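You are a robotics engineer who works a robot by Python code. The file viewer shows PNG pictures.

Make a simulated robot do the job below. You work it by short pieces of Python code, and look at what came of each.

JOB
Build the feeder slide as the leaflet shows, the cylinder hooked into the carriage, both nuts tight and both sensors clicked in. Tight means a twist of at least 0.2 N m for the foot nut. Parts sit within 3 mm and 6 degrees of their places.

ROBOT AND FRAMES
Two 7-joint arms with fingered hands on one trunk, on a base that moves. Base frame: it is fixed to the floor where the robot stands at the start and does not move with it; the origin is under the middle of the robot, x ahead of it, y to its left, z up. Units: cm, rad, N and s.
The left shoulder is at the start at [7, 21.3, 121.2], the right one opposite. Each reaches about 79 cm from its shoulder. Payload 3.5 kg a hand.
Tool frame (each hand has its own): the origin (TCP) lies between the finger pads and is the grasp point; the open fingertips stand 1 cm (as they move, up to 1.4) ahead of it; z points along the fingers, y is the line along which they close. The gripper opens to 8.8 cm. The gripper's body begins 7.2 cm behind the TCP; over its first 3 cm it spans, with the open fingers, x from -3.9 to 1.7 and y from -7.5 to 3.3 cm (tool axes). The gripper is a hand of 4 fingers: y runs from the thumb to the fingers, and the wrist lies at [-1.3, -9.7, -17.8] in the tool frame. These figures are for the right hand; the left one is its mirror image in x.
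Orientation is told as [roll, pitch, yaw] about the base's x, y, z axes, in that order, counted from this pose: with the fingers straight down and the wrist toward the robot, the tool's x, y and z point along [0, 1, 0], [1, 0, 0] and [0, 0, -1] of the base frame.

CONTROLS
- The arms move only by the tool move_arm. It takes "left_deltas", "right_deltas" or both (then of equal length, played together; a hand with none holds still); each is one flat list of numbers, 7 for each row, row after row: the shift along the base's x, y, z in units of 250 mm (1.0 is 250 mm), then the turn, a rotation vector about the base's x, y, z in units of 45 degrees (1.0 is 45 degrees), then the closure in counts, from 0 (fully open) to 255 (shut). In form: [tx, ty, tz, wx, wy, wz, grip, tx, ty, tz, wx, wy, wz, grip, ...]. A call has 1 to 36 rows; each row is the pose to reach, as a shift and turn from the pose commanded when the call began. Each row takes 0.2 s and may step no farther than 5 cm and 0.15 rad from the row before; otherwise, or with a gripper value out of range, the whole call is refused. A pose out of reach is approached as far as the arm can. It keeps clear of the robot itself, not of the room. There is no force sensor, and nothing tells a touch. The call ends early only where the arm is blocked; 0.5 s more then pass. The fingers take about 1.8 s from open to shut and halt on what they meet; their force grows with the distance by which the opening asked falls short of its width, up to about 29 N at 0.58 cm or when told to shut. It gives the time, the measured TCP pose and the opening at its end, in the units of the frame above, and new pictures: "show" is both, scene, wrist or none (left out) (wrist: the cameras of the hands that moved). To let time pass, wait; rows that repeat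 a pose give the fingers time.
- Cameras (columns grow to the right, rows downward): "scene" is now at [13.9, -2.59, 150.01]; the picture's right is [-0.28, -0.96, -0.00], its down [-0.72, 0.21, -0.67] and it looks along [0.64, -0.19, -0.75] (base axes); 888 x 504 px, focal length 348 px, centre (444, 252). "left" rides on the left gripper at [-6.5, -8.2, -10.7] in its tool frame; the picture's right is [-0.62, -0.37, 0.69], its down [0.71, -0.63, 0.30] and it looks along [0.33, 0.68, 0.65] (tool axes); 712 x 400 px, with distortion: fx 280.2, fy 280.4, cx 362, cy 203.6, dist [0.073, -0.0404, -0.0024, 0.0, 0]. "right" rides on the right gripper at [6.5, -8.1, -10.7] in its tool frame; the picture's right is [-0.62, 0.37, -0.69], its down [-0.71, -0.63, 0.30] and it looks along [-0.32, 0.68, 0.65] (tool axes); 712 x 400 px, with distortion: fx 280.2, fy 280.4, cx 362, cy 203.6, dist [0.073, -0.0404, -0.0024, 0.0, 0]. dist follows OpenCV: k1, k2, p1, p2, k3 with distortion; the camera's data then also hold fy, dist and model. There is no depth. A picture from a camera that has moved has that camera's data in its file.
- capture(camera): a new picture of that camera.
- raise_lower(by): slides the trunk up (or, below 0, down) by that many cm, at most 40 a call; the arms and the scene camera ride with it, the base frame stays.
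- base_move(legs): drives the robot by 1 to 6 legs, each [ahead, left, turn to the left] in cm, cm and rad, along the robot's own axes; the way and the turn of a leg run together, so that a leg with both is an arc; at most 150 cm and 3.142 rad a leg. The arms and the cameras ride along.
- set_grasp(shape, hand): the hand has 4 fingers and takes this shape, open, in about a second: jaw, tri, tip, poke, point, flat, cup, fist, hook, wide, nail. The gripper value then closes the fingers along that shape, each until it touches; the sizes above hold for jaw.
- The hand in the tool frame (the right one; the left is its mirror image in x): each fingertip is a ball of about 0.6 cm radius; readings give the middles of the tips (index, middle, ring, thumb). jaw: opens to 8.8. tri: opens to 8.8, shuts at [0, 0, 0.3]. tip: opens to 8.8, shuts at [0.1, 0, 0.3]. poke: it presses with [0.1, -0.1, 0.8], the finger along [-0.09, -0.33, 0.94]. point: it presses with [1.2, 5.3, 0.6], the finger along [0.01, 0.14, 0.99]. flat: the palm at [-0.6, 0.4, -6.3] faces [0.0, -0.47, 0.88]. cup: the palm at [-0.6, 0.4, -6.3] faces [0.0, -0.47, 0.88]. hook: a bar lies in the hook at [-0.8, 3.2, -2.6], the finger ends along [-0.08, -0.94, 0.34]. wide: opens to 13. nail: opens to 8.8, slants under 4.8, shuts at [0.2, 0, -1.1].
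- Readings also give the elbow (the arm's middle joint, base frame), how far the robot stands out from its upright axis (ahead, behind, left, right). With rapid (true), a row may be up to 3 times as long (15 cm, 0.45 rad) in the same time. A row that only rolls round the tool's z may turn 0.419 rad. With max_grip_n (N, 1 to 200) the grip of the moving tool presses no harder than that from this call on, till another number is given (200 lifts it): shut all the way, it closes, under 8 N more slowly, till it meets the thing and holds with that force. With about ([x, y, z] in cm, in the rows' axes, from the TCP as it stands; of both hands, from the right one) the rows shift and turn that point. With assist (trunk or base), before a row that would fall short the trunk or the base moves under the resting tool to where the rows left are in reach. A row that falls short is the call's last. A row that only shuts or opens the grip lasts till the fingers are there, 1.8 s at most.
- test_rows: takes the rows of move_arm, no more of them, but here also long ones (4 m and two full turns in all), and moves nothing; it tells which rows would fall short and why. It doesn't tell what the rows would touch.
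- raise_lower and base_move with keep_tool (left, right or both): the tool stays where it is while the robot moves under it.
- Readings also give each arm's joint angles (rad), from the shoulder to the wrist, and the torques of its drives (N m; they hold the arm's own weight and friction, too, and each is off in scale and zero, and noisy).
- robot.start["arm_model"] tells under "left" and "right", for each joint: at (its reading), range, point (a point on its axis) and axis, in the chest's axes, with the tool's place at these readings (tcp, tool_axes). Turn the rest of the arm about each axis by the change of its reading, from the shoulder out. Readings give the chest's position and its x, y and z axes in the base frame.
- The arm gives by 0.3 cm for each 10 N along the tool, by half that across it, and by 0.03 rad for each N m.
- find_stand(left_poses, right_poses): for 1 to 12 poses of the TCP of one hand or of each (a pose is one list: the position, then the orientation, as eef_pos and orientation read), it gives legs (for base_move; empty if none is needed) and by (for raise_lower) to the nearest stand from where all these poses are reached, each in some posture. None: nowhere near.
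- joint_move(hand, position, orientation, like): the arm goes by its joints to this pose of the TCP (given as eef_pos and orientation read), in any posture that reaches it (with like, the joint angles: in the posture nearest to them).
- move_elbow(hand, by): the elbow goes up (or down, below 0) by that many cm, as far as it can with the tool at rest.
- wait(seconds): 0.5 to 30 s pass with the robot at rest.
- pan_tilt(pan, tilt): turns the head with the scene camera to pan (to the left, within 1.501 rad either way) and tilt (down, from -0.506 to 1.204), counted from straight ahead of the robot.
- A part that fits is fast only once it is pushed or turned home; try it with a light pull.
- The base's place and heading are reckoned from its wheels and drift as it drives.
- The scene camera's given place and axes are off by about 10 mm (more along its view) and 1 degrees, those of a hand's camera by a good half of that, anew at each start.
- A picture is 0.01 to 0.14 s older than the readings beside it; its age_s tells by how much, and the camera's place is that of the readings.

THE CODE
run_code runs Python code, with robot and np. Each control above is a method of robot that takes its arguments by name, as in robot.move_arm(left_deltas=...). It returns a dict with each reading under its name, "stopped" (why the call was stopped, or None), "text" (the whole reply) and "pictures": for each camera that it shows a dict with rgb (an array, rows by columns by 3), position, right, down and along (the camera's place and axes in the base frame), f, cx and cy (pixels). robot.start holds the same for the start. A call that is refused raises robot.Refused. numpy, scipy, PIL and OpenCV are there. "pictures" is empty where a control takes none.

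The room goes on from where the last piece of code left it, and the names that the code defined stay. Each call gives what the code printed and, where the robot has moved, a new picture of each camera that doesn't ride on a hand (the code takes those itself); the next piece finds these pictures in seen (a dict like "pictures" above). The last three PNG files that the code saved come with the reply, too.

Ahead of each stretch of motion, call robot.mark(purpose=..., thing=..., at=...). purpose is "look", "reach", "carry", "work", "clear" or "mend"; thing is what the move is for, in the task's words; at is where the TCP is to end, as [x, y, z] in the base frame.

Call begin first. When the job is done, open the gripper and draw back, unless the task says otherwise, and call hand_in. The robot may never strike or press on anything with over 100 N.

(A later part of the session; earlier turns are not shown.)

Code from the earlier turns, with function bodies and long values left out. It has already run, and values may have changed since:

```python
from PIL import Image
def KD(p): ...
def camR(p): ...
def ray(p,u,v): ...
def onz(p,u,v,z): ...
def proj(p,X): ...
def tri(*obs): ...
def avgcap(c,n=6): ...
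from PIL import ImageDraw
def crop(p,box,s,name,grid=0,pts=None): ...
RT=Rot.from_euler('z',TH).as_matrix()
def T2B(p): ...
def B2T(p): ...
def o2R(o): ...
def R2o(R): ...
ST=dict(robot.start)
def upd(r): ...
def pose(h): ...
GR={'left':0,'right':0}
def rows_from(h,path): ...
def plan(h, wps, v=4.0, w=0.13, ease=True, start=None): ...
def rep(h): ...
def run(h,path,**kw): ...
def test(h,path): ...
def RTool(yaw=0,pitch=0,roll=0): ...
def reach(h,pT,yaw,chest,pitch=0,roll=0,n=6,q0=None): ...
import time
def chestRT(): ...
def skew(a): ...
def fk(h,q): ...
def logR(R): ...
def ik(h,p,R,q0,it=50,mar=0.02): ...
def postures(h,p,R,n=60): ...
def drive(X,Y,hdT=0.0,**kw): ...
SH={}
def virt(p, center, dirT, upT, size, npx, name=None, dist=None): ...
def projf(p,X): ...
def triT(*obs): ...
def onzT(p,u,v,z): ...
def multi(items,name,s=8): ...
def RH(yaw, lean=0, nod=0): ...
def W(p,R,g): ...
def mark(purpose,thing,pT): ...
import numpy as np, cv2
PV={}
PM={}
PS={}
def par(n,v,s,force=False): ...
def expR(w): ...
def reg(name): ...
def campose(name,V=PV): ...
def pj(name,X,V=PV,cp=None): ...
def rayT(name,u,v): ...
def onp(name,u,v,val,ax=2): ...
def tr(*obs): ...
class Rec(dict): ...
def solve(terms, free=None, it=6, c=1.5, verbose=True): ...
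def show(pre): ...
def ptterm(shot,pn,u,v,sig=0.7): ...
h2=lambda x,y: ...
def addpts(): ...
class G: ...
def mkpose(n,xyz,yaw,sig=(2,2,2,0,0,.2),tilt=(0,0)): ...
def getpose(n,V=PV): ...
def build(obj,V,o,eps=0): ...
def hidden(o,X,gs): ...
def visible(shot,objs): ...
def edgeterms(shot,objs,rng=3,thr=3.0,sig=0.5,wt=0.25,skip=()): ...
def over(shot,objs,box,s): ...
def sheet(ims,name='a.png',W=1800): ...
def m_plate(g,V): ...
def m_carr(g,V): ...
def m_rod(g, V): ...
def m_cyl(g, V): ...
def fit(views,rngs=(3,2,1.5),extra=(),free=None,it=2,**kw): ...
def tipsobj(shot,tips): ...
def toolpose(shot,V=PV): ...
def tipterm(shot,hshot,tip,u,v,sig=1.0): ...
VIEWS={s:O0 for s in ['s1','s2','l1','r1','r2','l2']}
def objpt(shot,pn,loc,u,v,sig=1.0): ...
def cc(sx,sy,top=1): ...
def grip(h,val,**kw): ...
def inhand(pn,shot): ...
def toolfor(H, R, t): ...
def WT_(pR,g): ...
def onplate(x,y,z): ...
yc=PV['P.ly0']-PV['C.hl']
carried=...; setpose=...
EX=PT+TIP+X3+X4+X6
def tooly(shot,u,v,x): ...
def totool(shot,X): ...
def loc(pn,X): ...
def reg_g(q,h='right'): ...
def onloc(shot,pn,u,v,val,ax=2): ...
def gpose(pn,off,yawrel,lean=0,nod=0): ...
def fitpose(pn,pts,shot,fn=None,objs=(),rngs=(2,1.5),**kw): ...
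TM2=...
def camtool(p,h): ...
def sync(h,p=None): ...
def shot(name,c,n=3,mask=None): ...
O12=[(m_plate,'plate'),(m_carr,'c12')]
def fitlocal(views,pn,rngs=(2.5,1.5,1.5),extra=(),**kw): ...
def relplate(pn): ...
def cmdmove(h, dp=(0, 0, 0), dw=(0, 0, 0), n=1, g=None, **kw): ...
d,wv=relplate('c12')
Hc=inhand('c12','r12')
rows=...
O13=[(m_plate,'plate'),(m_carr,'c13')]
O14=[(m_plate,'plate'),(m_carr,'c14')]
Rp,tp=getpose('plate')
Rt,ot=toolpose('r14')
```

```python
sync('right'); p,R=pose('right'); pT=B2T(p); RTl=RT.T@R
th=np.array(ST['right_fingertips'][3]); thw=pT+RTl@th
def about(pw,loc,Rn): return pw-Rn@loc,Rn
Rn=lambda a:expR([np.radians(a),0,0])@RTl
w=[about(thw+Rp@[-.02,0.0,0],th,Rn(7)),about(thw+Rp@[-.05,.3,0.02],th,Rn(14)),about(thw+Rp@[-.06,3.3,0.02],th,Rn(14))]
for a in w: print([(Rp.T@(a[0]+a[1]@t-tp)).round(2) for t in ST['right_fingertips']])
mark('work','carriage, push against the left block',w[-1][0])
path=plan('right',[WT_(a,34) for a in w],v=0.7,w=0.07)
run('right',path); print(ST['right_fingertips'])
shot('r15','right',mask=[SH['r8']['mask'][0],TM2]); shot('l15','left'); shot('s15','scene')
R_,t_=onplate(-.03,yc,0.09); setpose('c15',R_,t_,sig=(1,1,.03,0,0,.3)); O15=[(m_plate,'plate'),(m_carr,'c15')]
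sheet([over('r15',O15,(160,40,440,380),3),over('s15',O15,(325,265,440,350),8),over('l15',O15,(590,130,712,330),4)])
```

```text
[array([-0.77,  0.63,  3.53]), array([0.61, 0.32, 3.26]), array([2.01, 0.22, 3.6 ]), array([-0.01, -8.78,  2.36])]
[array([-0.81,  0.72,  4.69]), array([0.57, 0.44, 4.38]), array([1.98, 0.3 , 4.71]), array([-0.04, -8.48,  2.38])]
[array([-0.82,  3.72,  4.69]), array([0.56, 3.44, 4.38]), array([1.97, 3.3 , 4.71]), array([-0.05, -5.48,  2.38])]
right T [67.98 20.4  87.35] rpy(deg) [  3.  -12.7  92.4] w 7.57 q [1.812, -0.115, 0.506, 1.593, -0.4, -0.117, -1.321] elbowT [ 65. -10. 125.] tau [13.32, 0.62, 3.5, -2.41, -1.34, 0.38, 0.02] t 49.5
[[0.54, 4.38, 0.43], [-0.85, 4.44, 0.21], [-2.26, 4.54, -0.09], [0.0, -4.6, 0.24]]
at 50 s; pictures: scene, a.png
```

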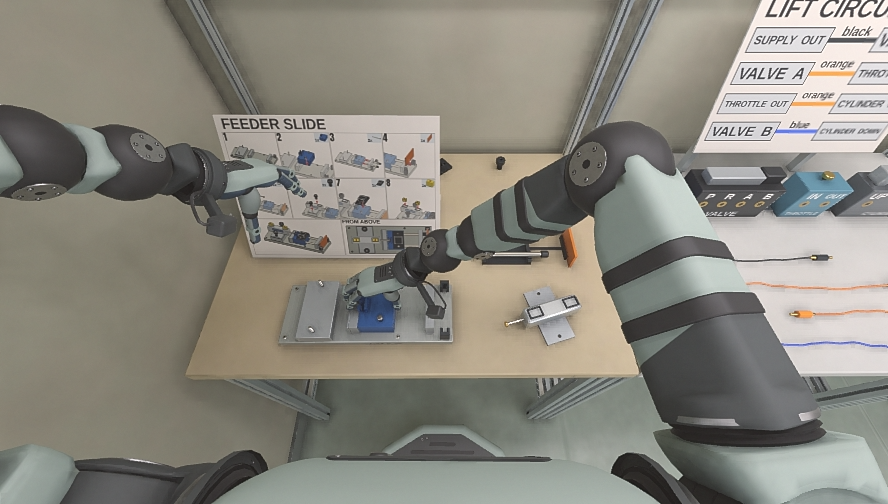

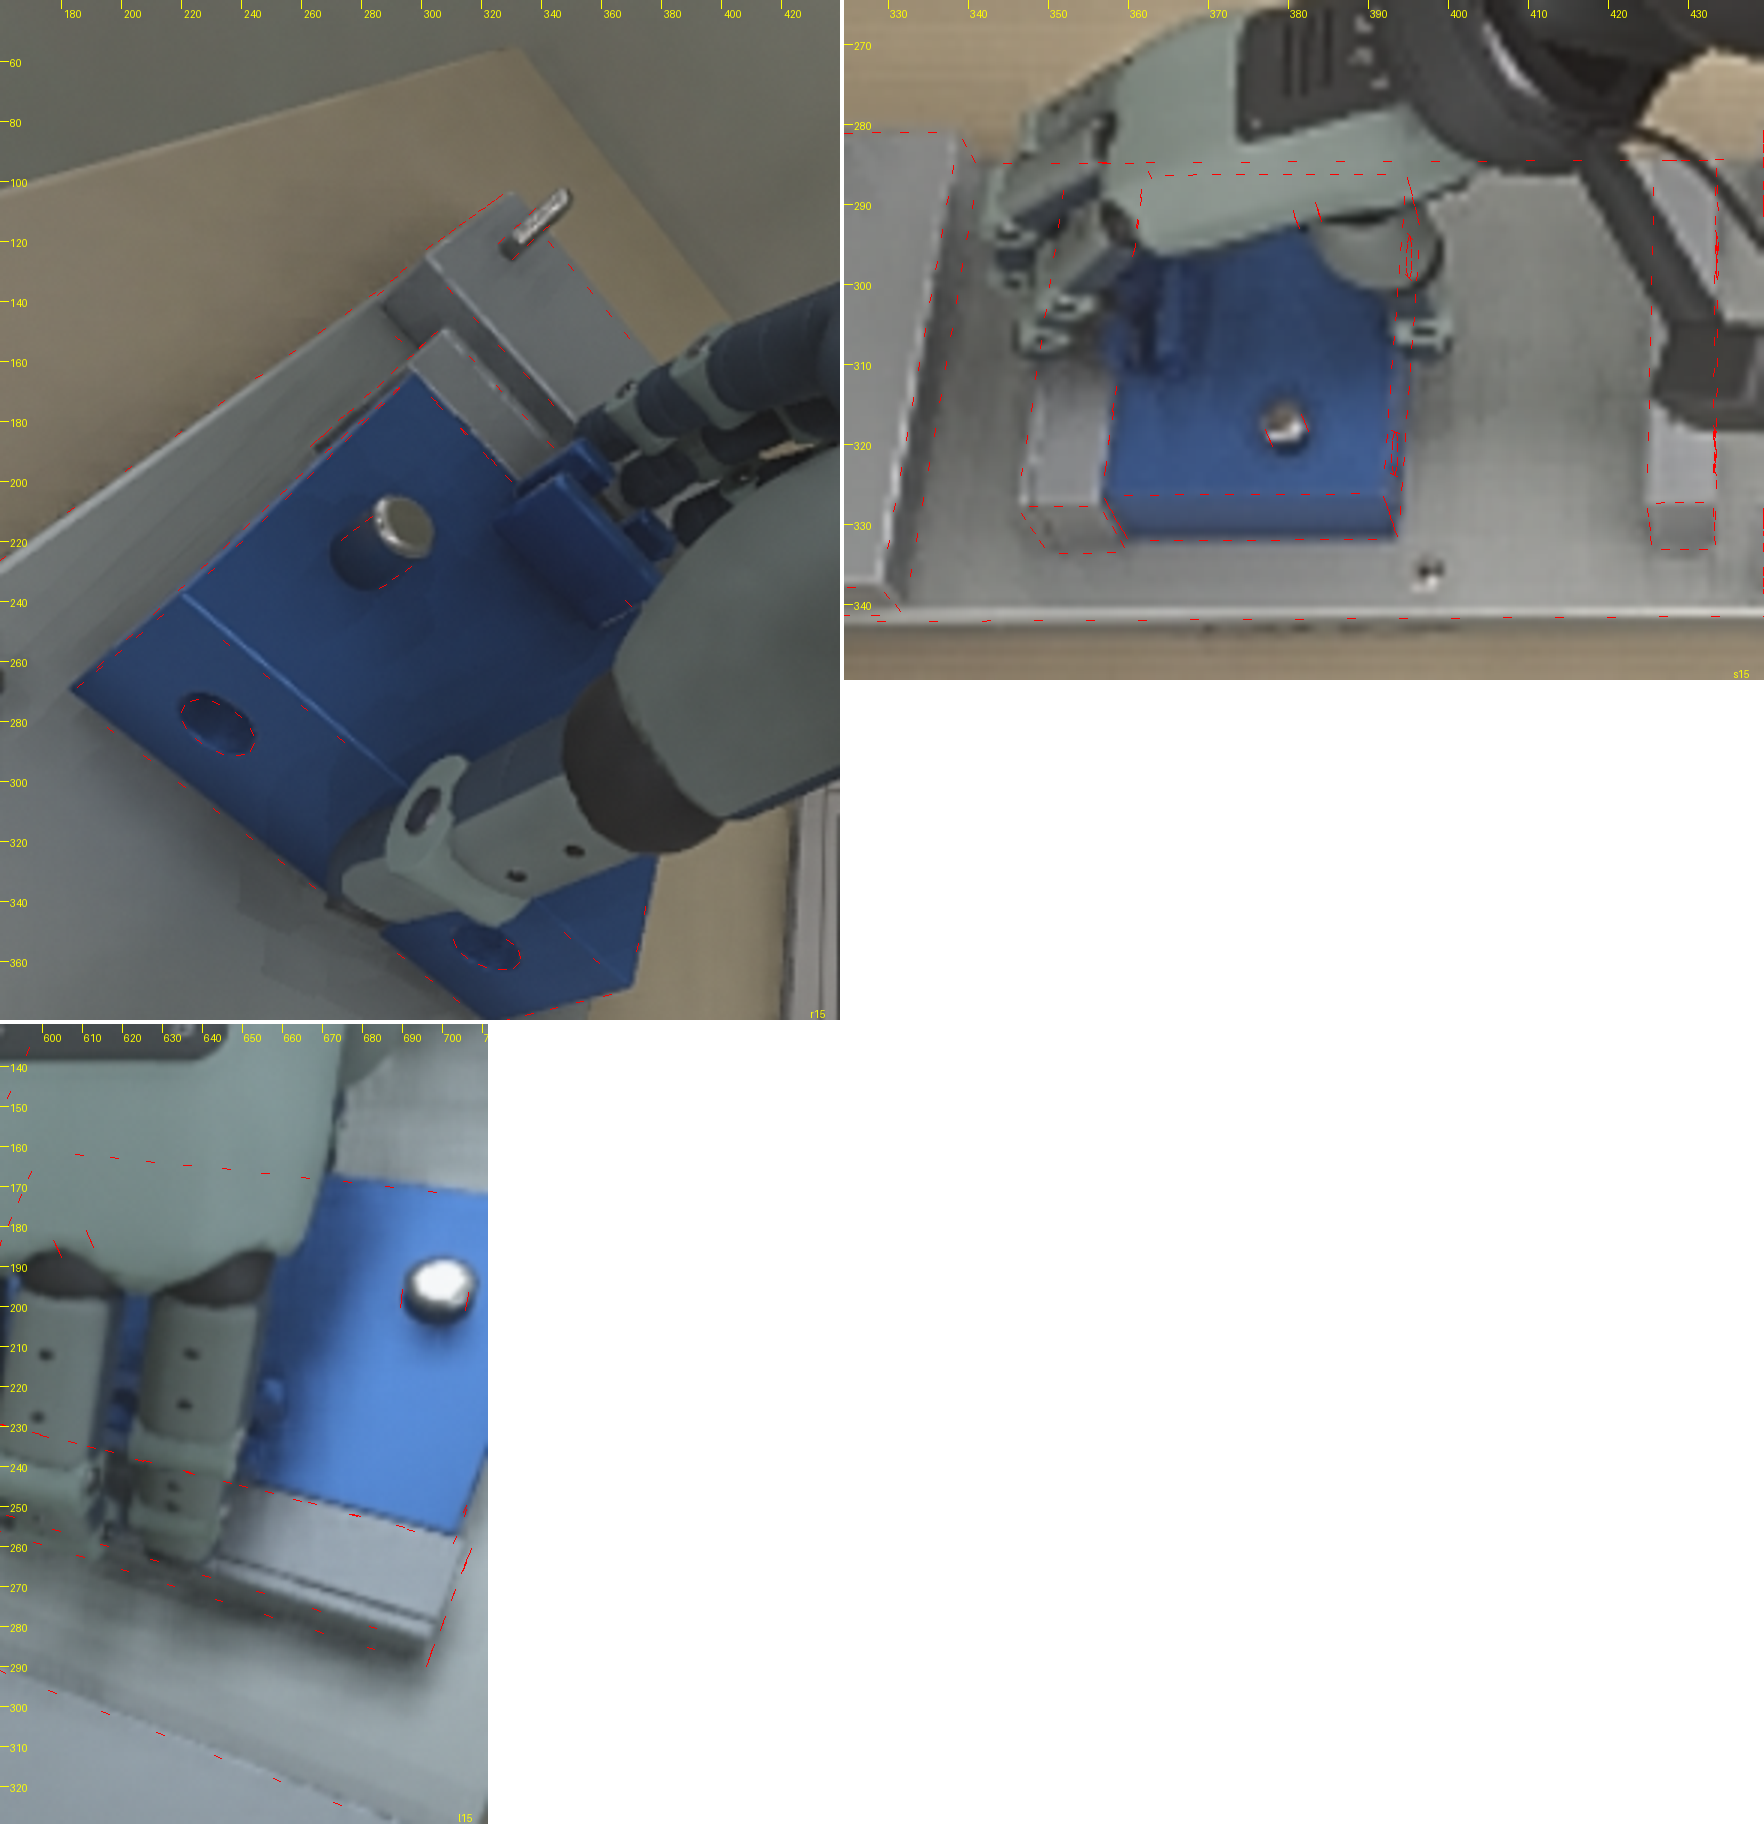

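```python
SH['l15']['mask']=[[(560,0),(690,0),(690,140),(676,150),(660,200),(662,245),(645,270),(560,270),(555,150)]]+SH['l1']['mask']
SH['s15']['mask']=[[(340,280),(400,245),(560,90),(888,0),(888,504),(640,504),(590,210),(450,265),(452,322),(423,320),(420,290),(402,312),(390,312),(380,298),(370,312),(342,312)]]
SH['r15']['mask']+= [[(266,315),(330,300),(340,350),(266,352)]]
fitlocal({'r15':O15,'l15':O15,'s15':O15},'c15'); relplate('c15')
VIEWS.update(r12=O12,l12=O12,r14=O14,l14=O14,r15=O15,l15=O15,s15=O15)
t0=time.time(); T0=fit(VIEWS,rngs=(1.5,1.2),extra=EX,skip=('rod',),it=2); print(time.time()-t0)
for c in ('scene','right','left','P.','C.','plate','c15','c0'): show(c)
relplate('c15')
sheet([over('r2',[],(80,90,290,280),6),over('r9',[],(440,280,520,400),4)])
```

```text
n 481 median|r| 0.55 rms 1.26
n 474 median|r| 0.48 rms 0.9
n 473 median|r| 0.47 rms 0.89
c15 in plate [-0.087 -1.728  0.094] deg [ 0.   0.  -0.4]
n 4992 median|r| 0.41 rms 0.82
n 4857 median|r| 0.39 rms 0.69
21.806942462921143
scene.t0=0.34(0.14) scene.r0=-0.0037(0.0019) scene.t1=0.37(0.13) scene.r1=-0.0019(0.0020) scene.t2=-0.96(0.06) scene.r2=-0.0089(0.0012)
right.t0=0.65(0.03) right.r0=-0.0059(0.0011) right.t1=0.79(0.03) right.r1=0.0042(0.0011) right.t2=0.51(0.03) right.r2=0.0049(0.0010)
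left.t0=-0.01(0.06) left.r0=-0.0008(0.0013) left.t1=-0.46(0.05) left.r1=-0.0169(0.0019) left.t2=-0.30(0.06) left.r2=0.0010(0.0013)
P.hw=6.13(0.01) P.y0=-16.26(0.21) P.y1=17.07(0.21) P.th=1.40(0.70) P.pw=5.99(0.01) P.py0=6.75(0.21) P.py1=13.15(0.21) P.ph=2.05(0.02) P.lw=4.46(0.01) P.ly0=1.58(0.21) P.ly1=3.51(0.21) P.lh=3.24(0.02) P.ry0=-12.71(0.21) P.ry1=-11.17(0.21) P.hx=2.60(0.01) P.hz=1.70(0.02) P.hr=0.52(0.01) P.sx=4.74(0.01) P.sy=9.85(0.21) P.sh=2.00(0.50) P.sr=0.26(0.01) P.uy0=-15.74(0.21) P.uy1=-13.88(0.21) P.ux0=4.31(0.01) P.ux1=5.75(0.01) P.uh=2.68(0.03)
C.hw=4.16(0.01) C.hl=3.27(0.01) C.h=3.15(0.02) C.hz=1.62(0.03) C.px=2.77(0.02) C.py=-0.98(0.02) C.pr1=0.45(0.01) C.pr2=0.29(0.02) C.ph=1.00(0.40)
plate.x=68.03(0.03) plate.y=21.47(0.21) plate.z=83.53(0.04) plate.rx=0.0000(0.0000) plate.ry=0.0000(0.0000) plate.a=0.0110(0.0009)
c15.x=67.96(0.03) c15.y=19.75(0.03) c15.z=83.62(0.03) c15.rx=0.0000(0.0000) c15.ry=0.0000(0.0000) c15.a=0.0036(0.0030)
c0.x=98.77(0.03) c0.y=-5.08(0.03) c0.z=82.09(0.05) c0.rx=0.0000(0.0000) c0.ry=0.0000(0.0000) c0.a=-0.9512(0.0025)
c15 in plate [-0.09  -1.725  0.084] deg [ 0.    0.   -0.42]
at 50 s; pictures: a.png
```

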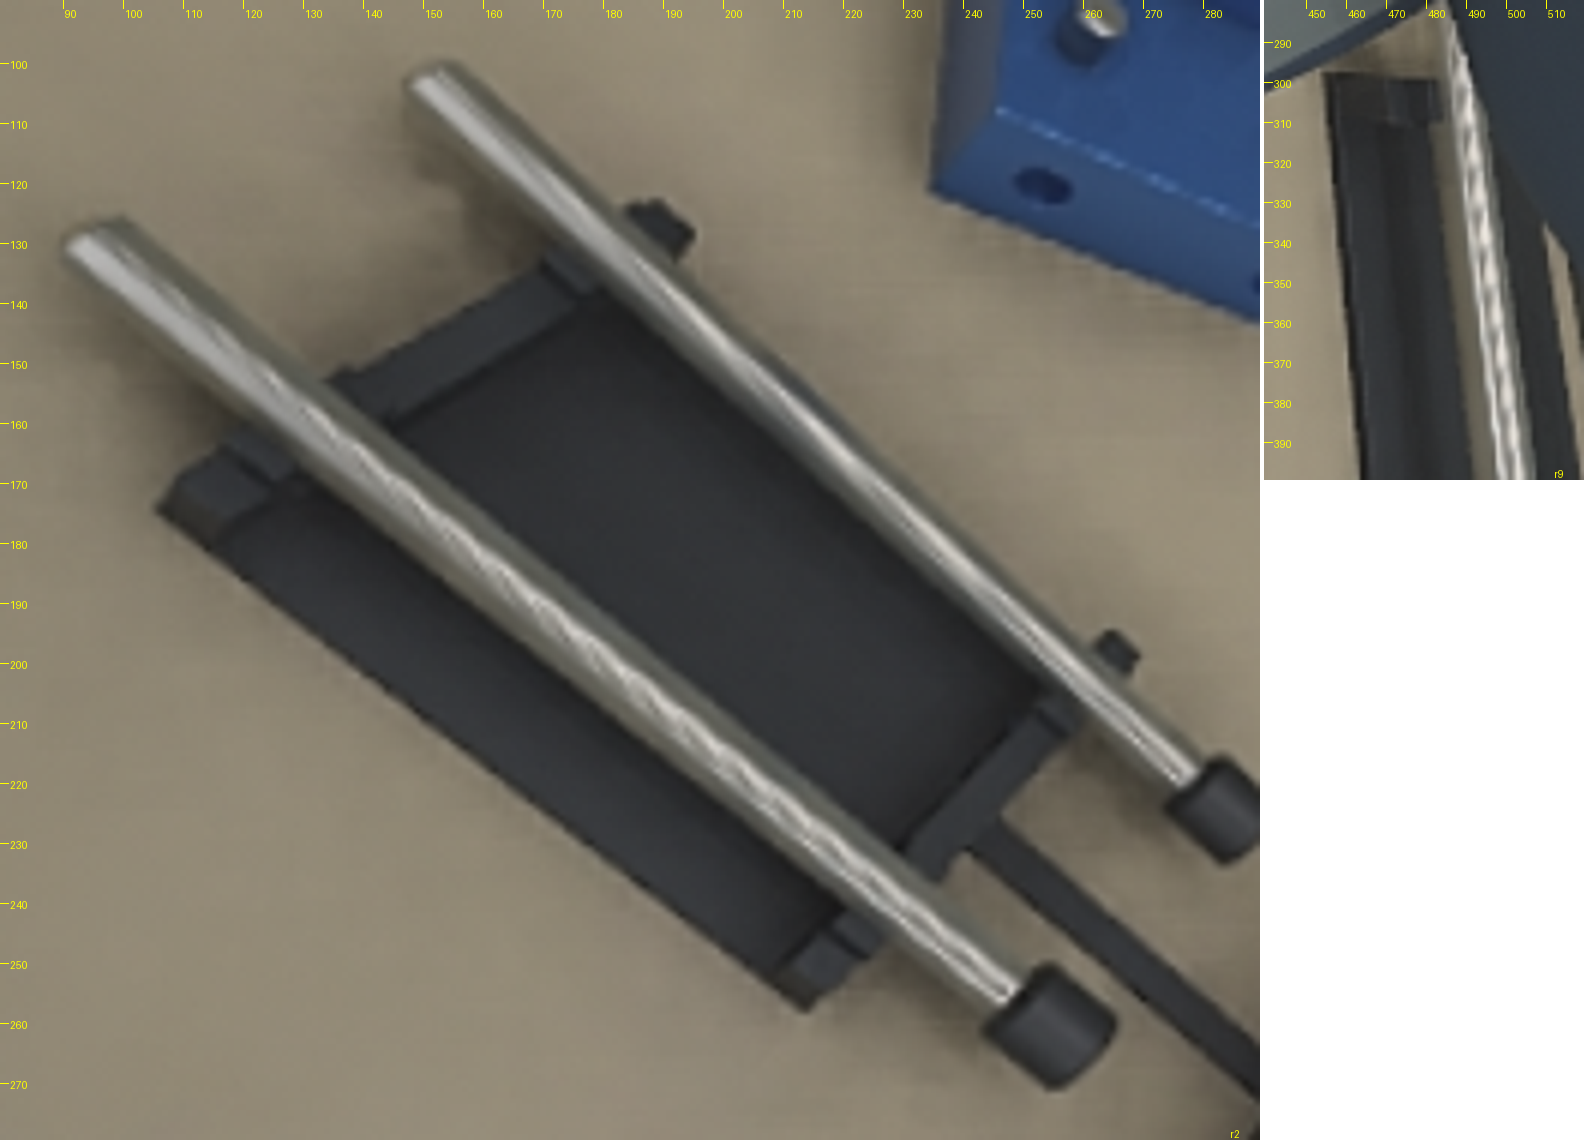

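```python
rows=[]
for d in ([0,0.1,0],[0.08,0.1,0],[0.15,0.1,0]): rows+=list(T2B(d)/25)+[0,0,0,34]
upd(robot.move_arm(right_deltas=[float(x) for x in rows])); rep('right')
shot('r16','right',mask=SH['r15']['mask']); shot('l16','left',mask=SH['l15']['mask'])
setpose('c16',*getpose('c15'),sig=(1,1,.01,0,0,.3)); O16=[(m_plate,'plate'),(m_carr,'c16')]
fitlocal({'r16':O16,'l16':O16},'c16',rngs=(2,1.5,1.2)); relplate('c16')
```

```text
right T [68.09 20.41 87.32] rpy(deg) [  3.  -12.7  92.4] w 7.6 q [1.81, -0.119, 0.508, 1.587, -0.4, -0.12, -1.318] elbowT [ 65.  -9. 125.] tau [13.99, 0.87, 3.65, -2.96, -1.34, 0.57, 0.02] t 50.4
n 224 median|r| 0.8 rms 1.15
n 242 median|r| 0.6 rms 0.91
n 233 median|r| 0.52 rms 0.78
c16 in plate [-0.097 -1.729  0.083] deg [ 0.    0.   -0.09]
at 50 s; pictures: scene
```

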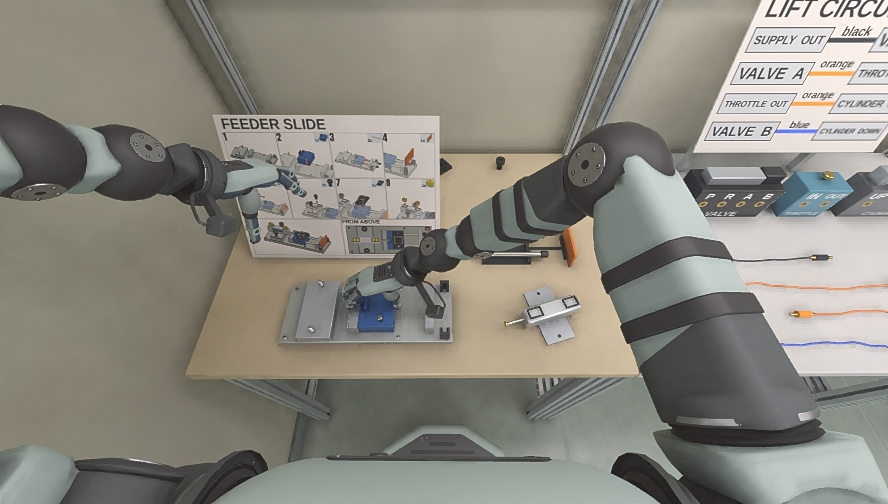

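```python
rows=[]
for d in ([0.08,0.08,0],[0.2,0.08,0]): rows+=list(T2B(d)/25)+[0,0,0,34]
upd(robot.move_arm(right_deltas=[float(x) for x in rows])); rep('right'); print(ST['right_fingertips'])
shot('r17','right',mask=SH['r15']['mask']); shot('l17','left',mask=SH['l15']['mask'])
setpose('c17',*getpose('c16'),sig=(1,1,.01,0,0,.3)); O17=[(m_plate,'plate'),(m_carr,'c17')]
fitlocal({'r17':O17,'l17':O17},'c17',rngs=(2,1.5,1.2)); relplate('c17')
sheet([over('l15',[],(670,230,712,295),12),over('l17',[],(670,230,712,295),12),over('r17',O17,(240,140,320,210),9)])
```

```text
right T [68.32 20.42 87.16] rpy(deg) [  3.2 -12.6  92.5] w 7.67 q [1.806, -0.119, 0.506, 1.576, -0.398, -0.127, -1.316] elbowT [ 64.  -9. 125.] tau [13.93, 0.26, 4.07, -3.81, -1.64, 0.63, -0.04] t 51.3
[[0.54, 4.38, 0.43], [-0.85, 4.44, 0.21], [-2.26, 4.54, -0.09], [0.12, -4.5, 0.33]]
n 229 median|r| 0.59 rms 1.08
n 241 median|r| 0.61 rms 0.95
n 233 median|r| 0.59 rms 0.84
c17 in plate [-0.085 -1.751  0.079] deg [ 0.    0.   -0.44]
at 51 s; pictures: scene, a.png
```

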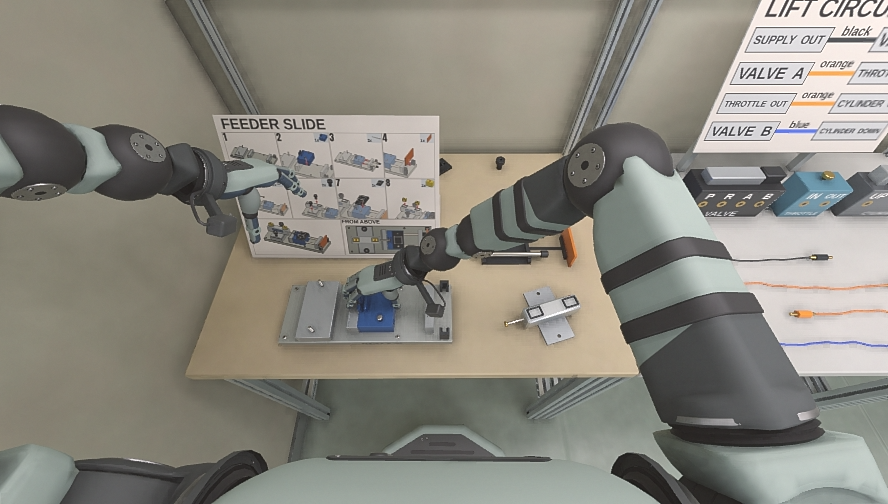

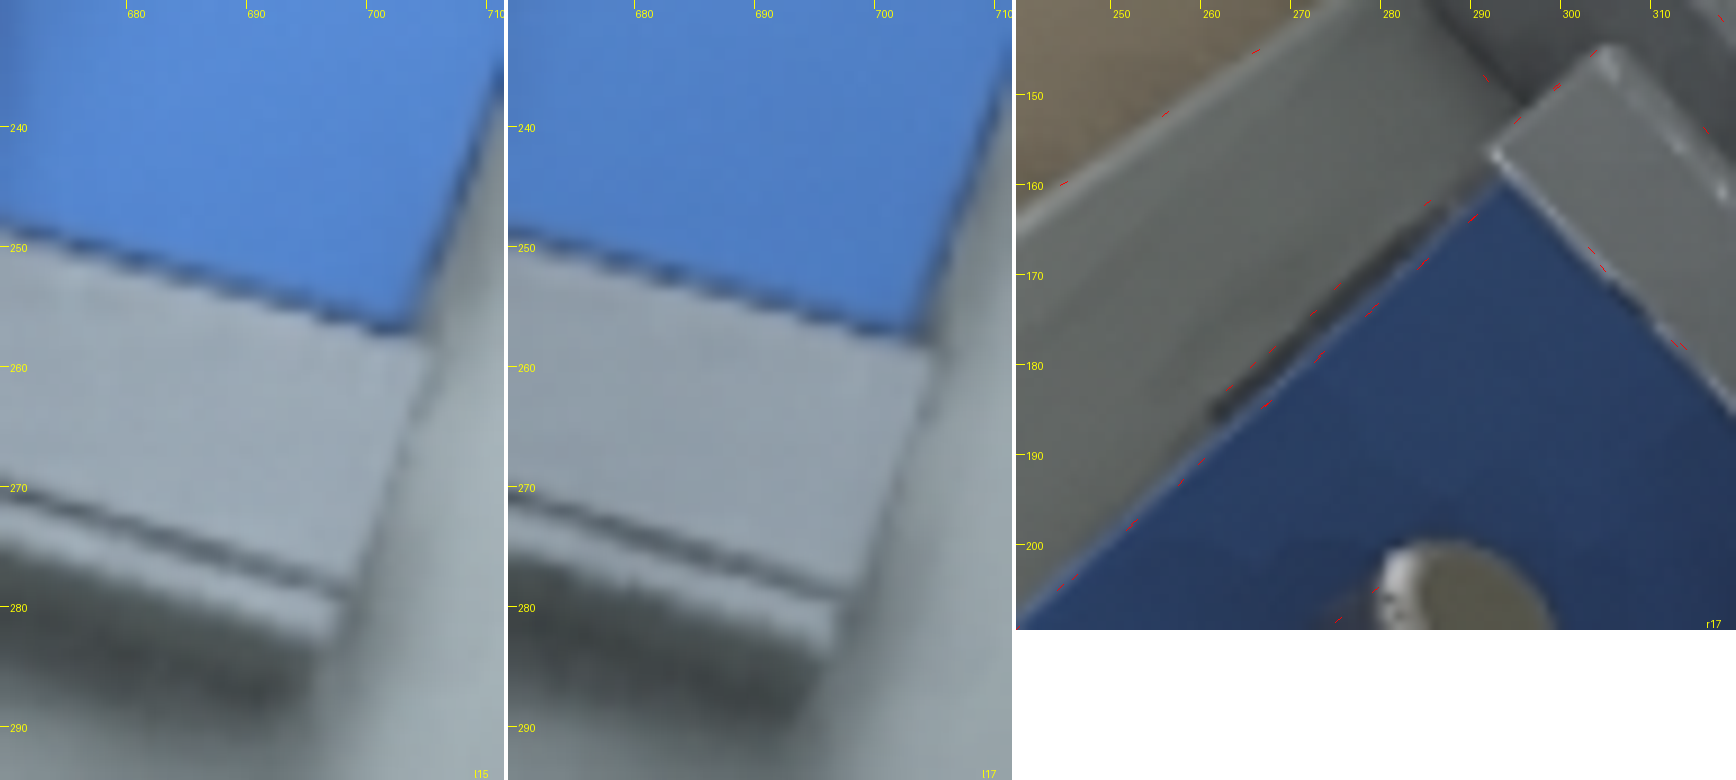

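```python
setpose('car',*getpose('c17'),sig=(1,1,.01,0,0,.3))
print(tr(('r2',93.5,129.5),('s1',468.9,253.7),('l1',563.5,40.5)),tr(('r2',150.5,102.8),('s1',468.1,234.1),('l1',520.5,49.5)))
show('ra0'); show('rb0'); show('R.'); print([round(PV['pknr.'+a],2) for a in 'xyz'],[round(PV['pknl.'+a],2) for a in 'xyz'])
sync('right'); p,R=pose('right'); pT=B2T(p)
mark('reach','first rod',[81.5,-13.9,84.3])
path=plan('right',[(T2B(pT+[0,-0.9,1.2]),R,34),W([68.5,17.5,93],RH(85,0,-10),40),W([75,0,95],RH(42,6,-3),110),W([81.5,-13.9,89.5],RH(0.6,12),165)],v=4.2)
r=robot.test_rows(right_deltas=rows_from('right',path)); print(r['text'])
if 'fall short' not in r['text']:
    run('right',path); print(ST['right_fingertips'])
    shot('r18','right'); shot('l18','left'); shot('s18','scene')
    PV['ra0.a']=PV['rb0.a']=0.01; par('R.r',0.49,0.01,force=True)
    O18=[(m_plate,'plate'),(m_carr,'car'),(m_rod,'ra0'),(m_rod,'rb0')]
    sheet([over('r18',O18,(0,0,712,400),2.5)])
```

```text
(array([81.34,  1.  , 84.5 ]), [0.13, 0.19, 0.1]) (array([86.6 ,  1.05, 84.34]), [0.1, 0.15, 0.06])
ra0.x=81.77(0.07) ra0.y=-14.62(0.04) ra0.z=84.02(0.10) ra0.rx=-0.0001(0.0020) ra0.ry=0.0000(0.0000) ra0.a=-0.0436(0.0340)
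rb0.x=87.01(0.08) rb0.y=-14.57(0.04) rb0.z=84.06(0.11) rb0.rx=-0.0001(0.0020) rb0.ry=0.0000(0.0000) rb0.a=-0.1153(0.0379)
R.r=0.4000(0.3000) R.L=15.50(0.30) R.hr=0.74(0.02) R.hl=1.53(0.03)
[np.float64(80.19), np.float64(-12.57), np.float64(82.26)] [np.float64(80.08), np.float64(-1.7), np.float64(82.3)]
every row is in reach
right fingertips at the last pose, as now bent (base frame): [[76.6, -41.2, 89.4], [76.2, -42.5, 89.2], [75.8, -43.9, 89.2], [68.1, -38.7, 89.4]]
right T [ 81.59 -13.62  89.64] rpy(deg) [12.1 -0.5  0.9] w 3.14 q [2.119, 0.464, 0.211, 1.892, 0.0, 0.342, -0.365] elbowT [ 60. -27. 132.] tau [13.5, -2.38, 2.26, -1.91, -0.39, 0.52, 0.1] t 55.3
[[0.43, 2.21, 0.23], [-0.9, 2.14, 0.31], [-2.35, 2.13, -0.04], [-0.05, -2.15, 0.18]]
at 55 s; pictures: scene, a.png
```

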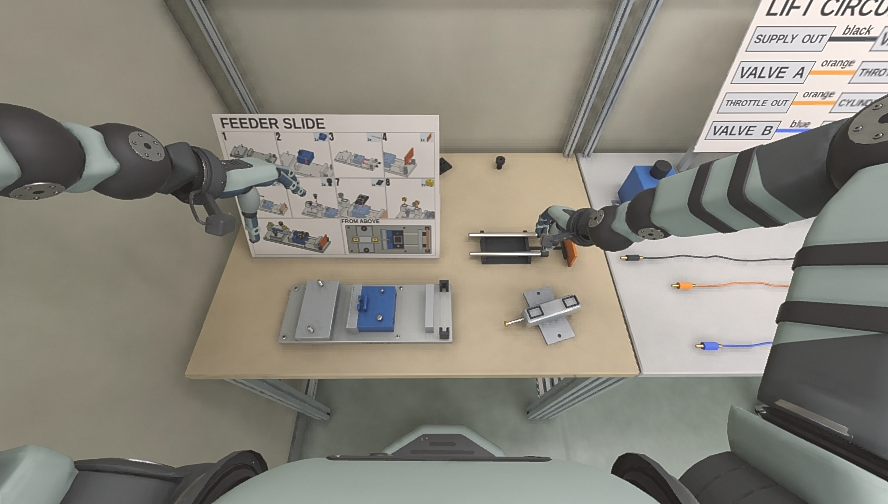

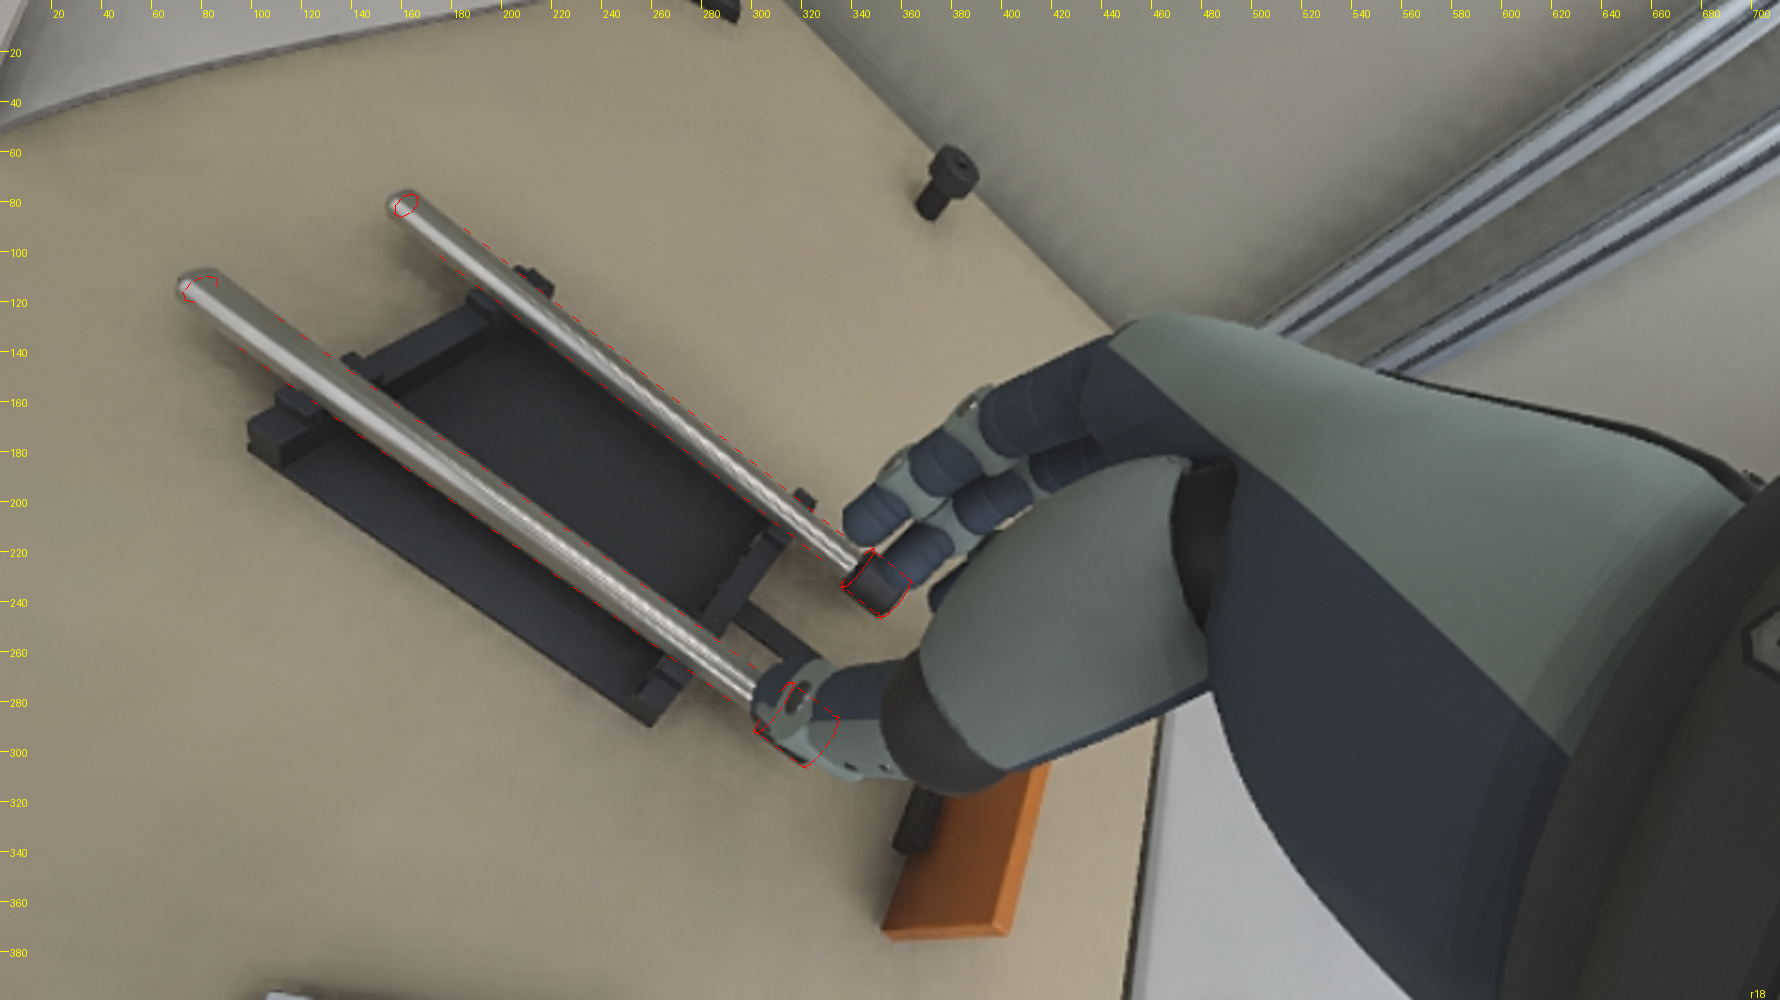

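```python
def strip(shot,pn,y0=-2,y1=17,w=1.2,ppc=60,marks=True):
    R,t=pn(PV) if callable(pn) else getpose(pn); o,_=campose(shot); d=R[:,1]; wv=o-t; wv=wv-d*(wv@d); wv/=np.linalg.norm(wv); u=np.cross(d,wv)
    ys=np.arange(y1,y0,-1/ppc); xs=np.arange(-w,w,1/ppc)
    X=t+ys[None,:,None]*d+xs[:,None,None]*u
    uv=pj(shot,X.reshape(-1,3)).reshape(len(xs),len(ys),2).astype(np.float32)
    im=Image.fromarray(cv2.remap(SH[shot]['rgb'],uv[...,0],uv[...,1],cv2.INTER_CUBIC)); dr=ImageDraw.Draw(im)
    if marks:
        for y in range(int(np.ceil(y0)),int(y1)+1):
            x=(y1-y)*ppc; dr.text((x+2,0),str(y),fill=(255,255,0)); dr.line([x,0,x,6],fill=(255,255,0))
            for r in (-PV['R.r'],PV['R.r']): dr.line([x-3,(w+r)*ppc,x+3,(w+r)*ppc],fill=(255,0,0))
        dr.text((2,im.height-12),shot,fill=(255,255,0))
    return im
par('R.r',0.43,0.03,force=True); par('R.L',15.65,0.3,force=True)
for n in('ra0','rb0'): PS[n+'.rx']=0.01; PM[n+'.a']=0.01; PV[n+'.a']=0.012
SH['r18']['mask']=[[(334,205),(385,148),(445,122),(470,120),(712,185),(712,400),(590,400),(485,285),(400,320),(335,314),(297,292),(300,268),(325,260),(365,258),(370,240),(352,228),(352,218),(338,218)]]
RO=[(m_rod,'ra0'),(m_rod,'rb0')]
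tipl=lambda V:[0,V['R.L'],0]
XR=[objpt('r2','ra0',tipl,95,130,1.5),objpt('r2','rb0',tipl,151,103,1.5),objpt('s1','ra0',tipl,468.9,253.7),objpt('s1','rb0',tipl,468.1,234.1),objpt('l1','ra0',tipl,563.5,40.5),objpt('l1','rb0',tipl,520.5,49.5)]
frR=lambda k:k.split('.')[0] in('ra0','rb0','R','r18')
solve(T0+XR,free=frR,it=2)
fit({s:RO for s in('r18','r2','r1','s1','l1')},rngs=(1.2,1,1),extra=XR,free=frR)
show('ra0'); show('rb0'); show('R.')
sheet([strip(s,n,ppc=70) for n in('ra0','rb0') for s in('r18','r2','s1','l1')])
```

```text
n 4869 median|r| 0.39 rms 0.71
n 529 median|r| 0.62 rms 1.04
n 525 median|r| 0.41 rms 0.83
n 542 median|r| 0.34 rms 0.8
ra0.x=81.68(0.04) ra0.y=-14.70(0.03) ra0.z=84.18(0.08) ra0.rx=0.0051(0.0072) ra0.ry=0.0000(0.0000) ra0.a=0.0119(0.0037)
rb0.x=86.85(0.05) rb0.y=-14.63(0.03) rb0.z=84.14(0.08) rb0.rx=0.0027(0.0069) rb0.ry=0.0000(0.0000) rb0.a=0.0113(0.0051)
R.r=0.4878(0.0055) R.L=15.58(0.06) R.hr=0.78(0.02) R.hl=1.42(0.03)
at 55 s; pictures: a.png
```

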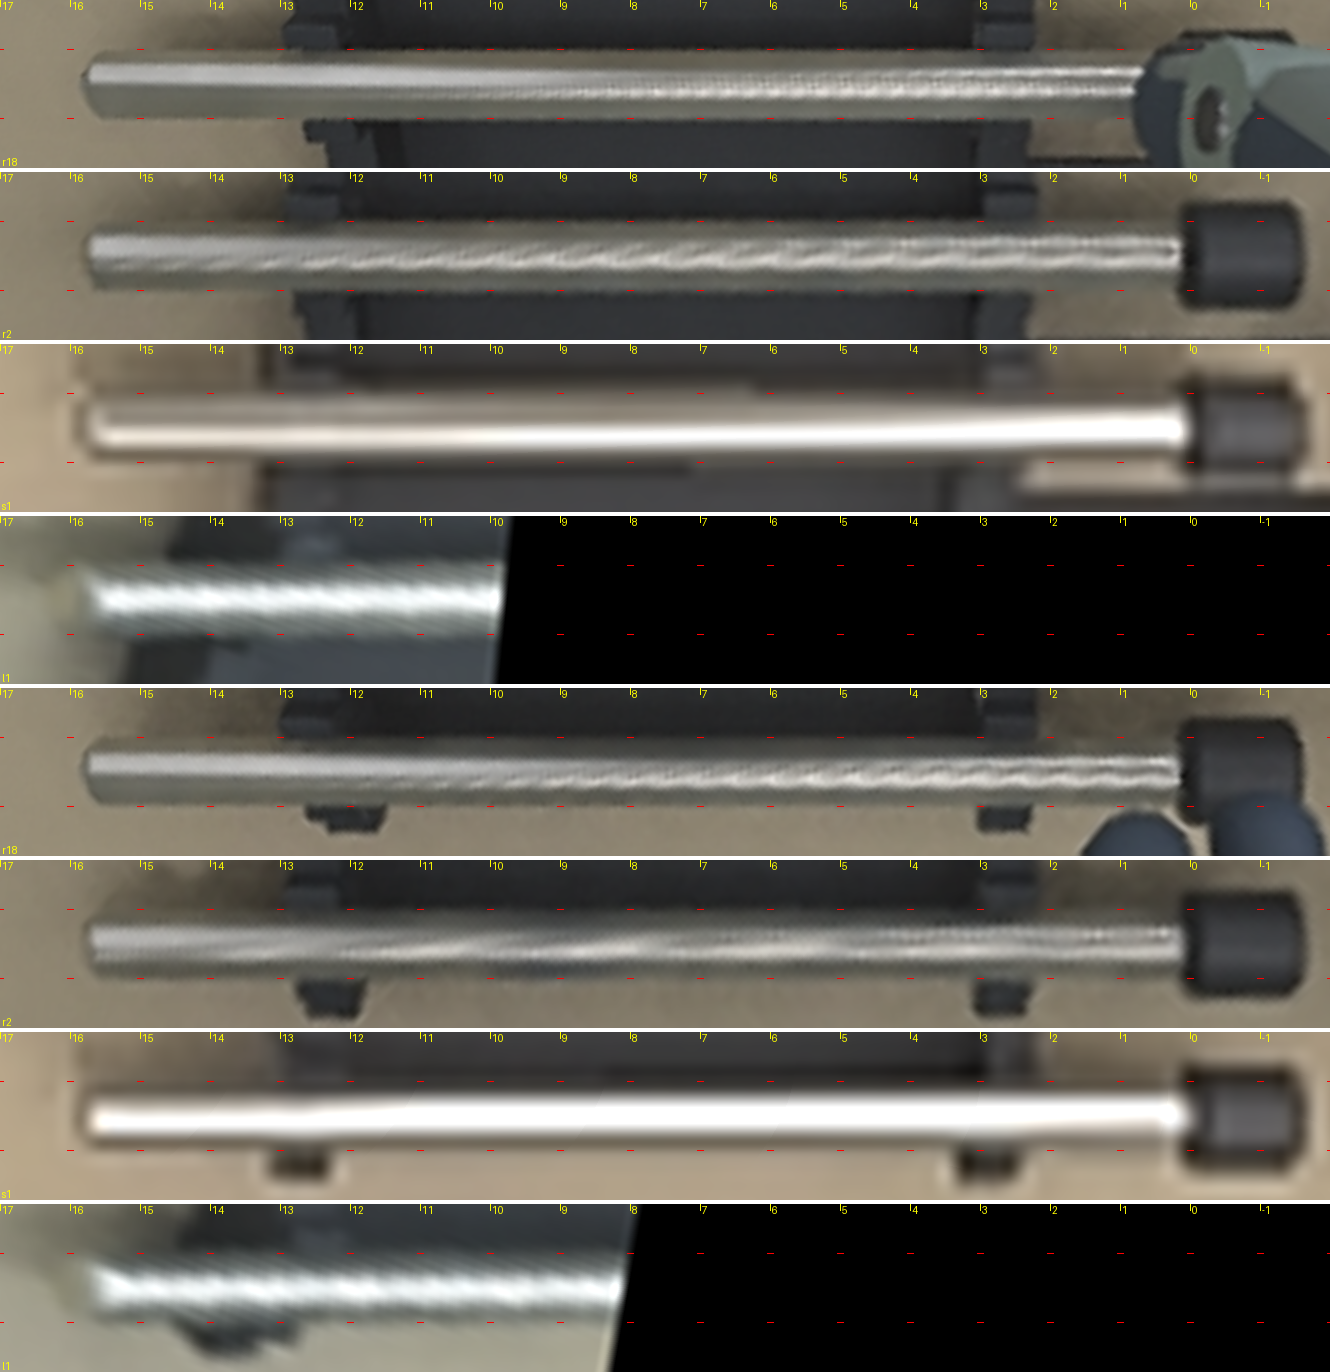

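```python
PV['R.L']=PM['R.L']=15.7
gp=gpose('ra0',[0,6.3,0.2],0,3,0)
mark('reach','first rod',gp[0])
run('right',plan('right',[WT_((gp[0]+[0,-.6,3],gp[1]),170),WT_(gp,175)],v=2.8))
shot('r19','right')
def close(h,hold=4,**kw):
    r=upd(robot.move_arm(**{h+'_deltas':[0,0,0,0,0,0,255]*(1+hold)},**kw)); GR[h]=255; sync(h); rep(h); print(ST[h+'_fingertips'],r['stopped']); return r
close('right',max_grip_n=200)
shot('r20','right')
sheet([over('r19',RO,(100,20,480,380),2.3),over('r20',RO,(100,20,480,380),2.3),strip('r19','ra0',ppc=70),strip('r20','ra0',ppc=70)])
```

```text
right T [81.5  -8.43 84.31] rpy(deg) [2.6 0.3 0.7] w 2.79 q [1.948, 0.188, 0.326, 1.805, 0.246, 0.478, -0.134] elbowT [ 63. -19. 129.] tau [14.53, -0.11, 1.71, -2.24, -0.18, 0.42, 0.0] t 57.4
right T [81.88 -8.44 84.81] rpy(deg) [ 2.6 -0.2  0.6] w 0.12 q [1.957, 0.19, 0.326, 1.803, 0.246, 0.478, -0.136] elbowT [ 64. -19. 130.] tau [8.4, -0.39, 0.75, 3.08, 0.22, -1.32, -0.1] t 60.1
[[0.48, 0.51, 0.36], [-0.92, 0.64, 0.31], [-2.27, 0.62, -0.22], [-0.08, 0.29, -0.2]] None
at 60 s; pictures: scene, a.png
```

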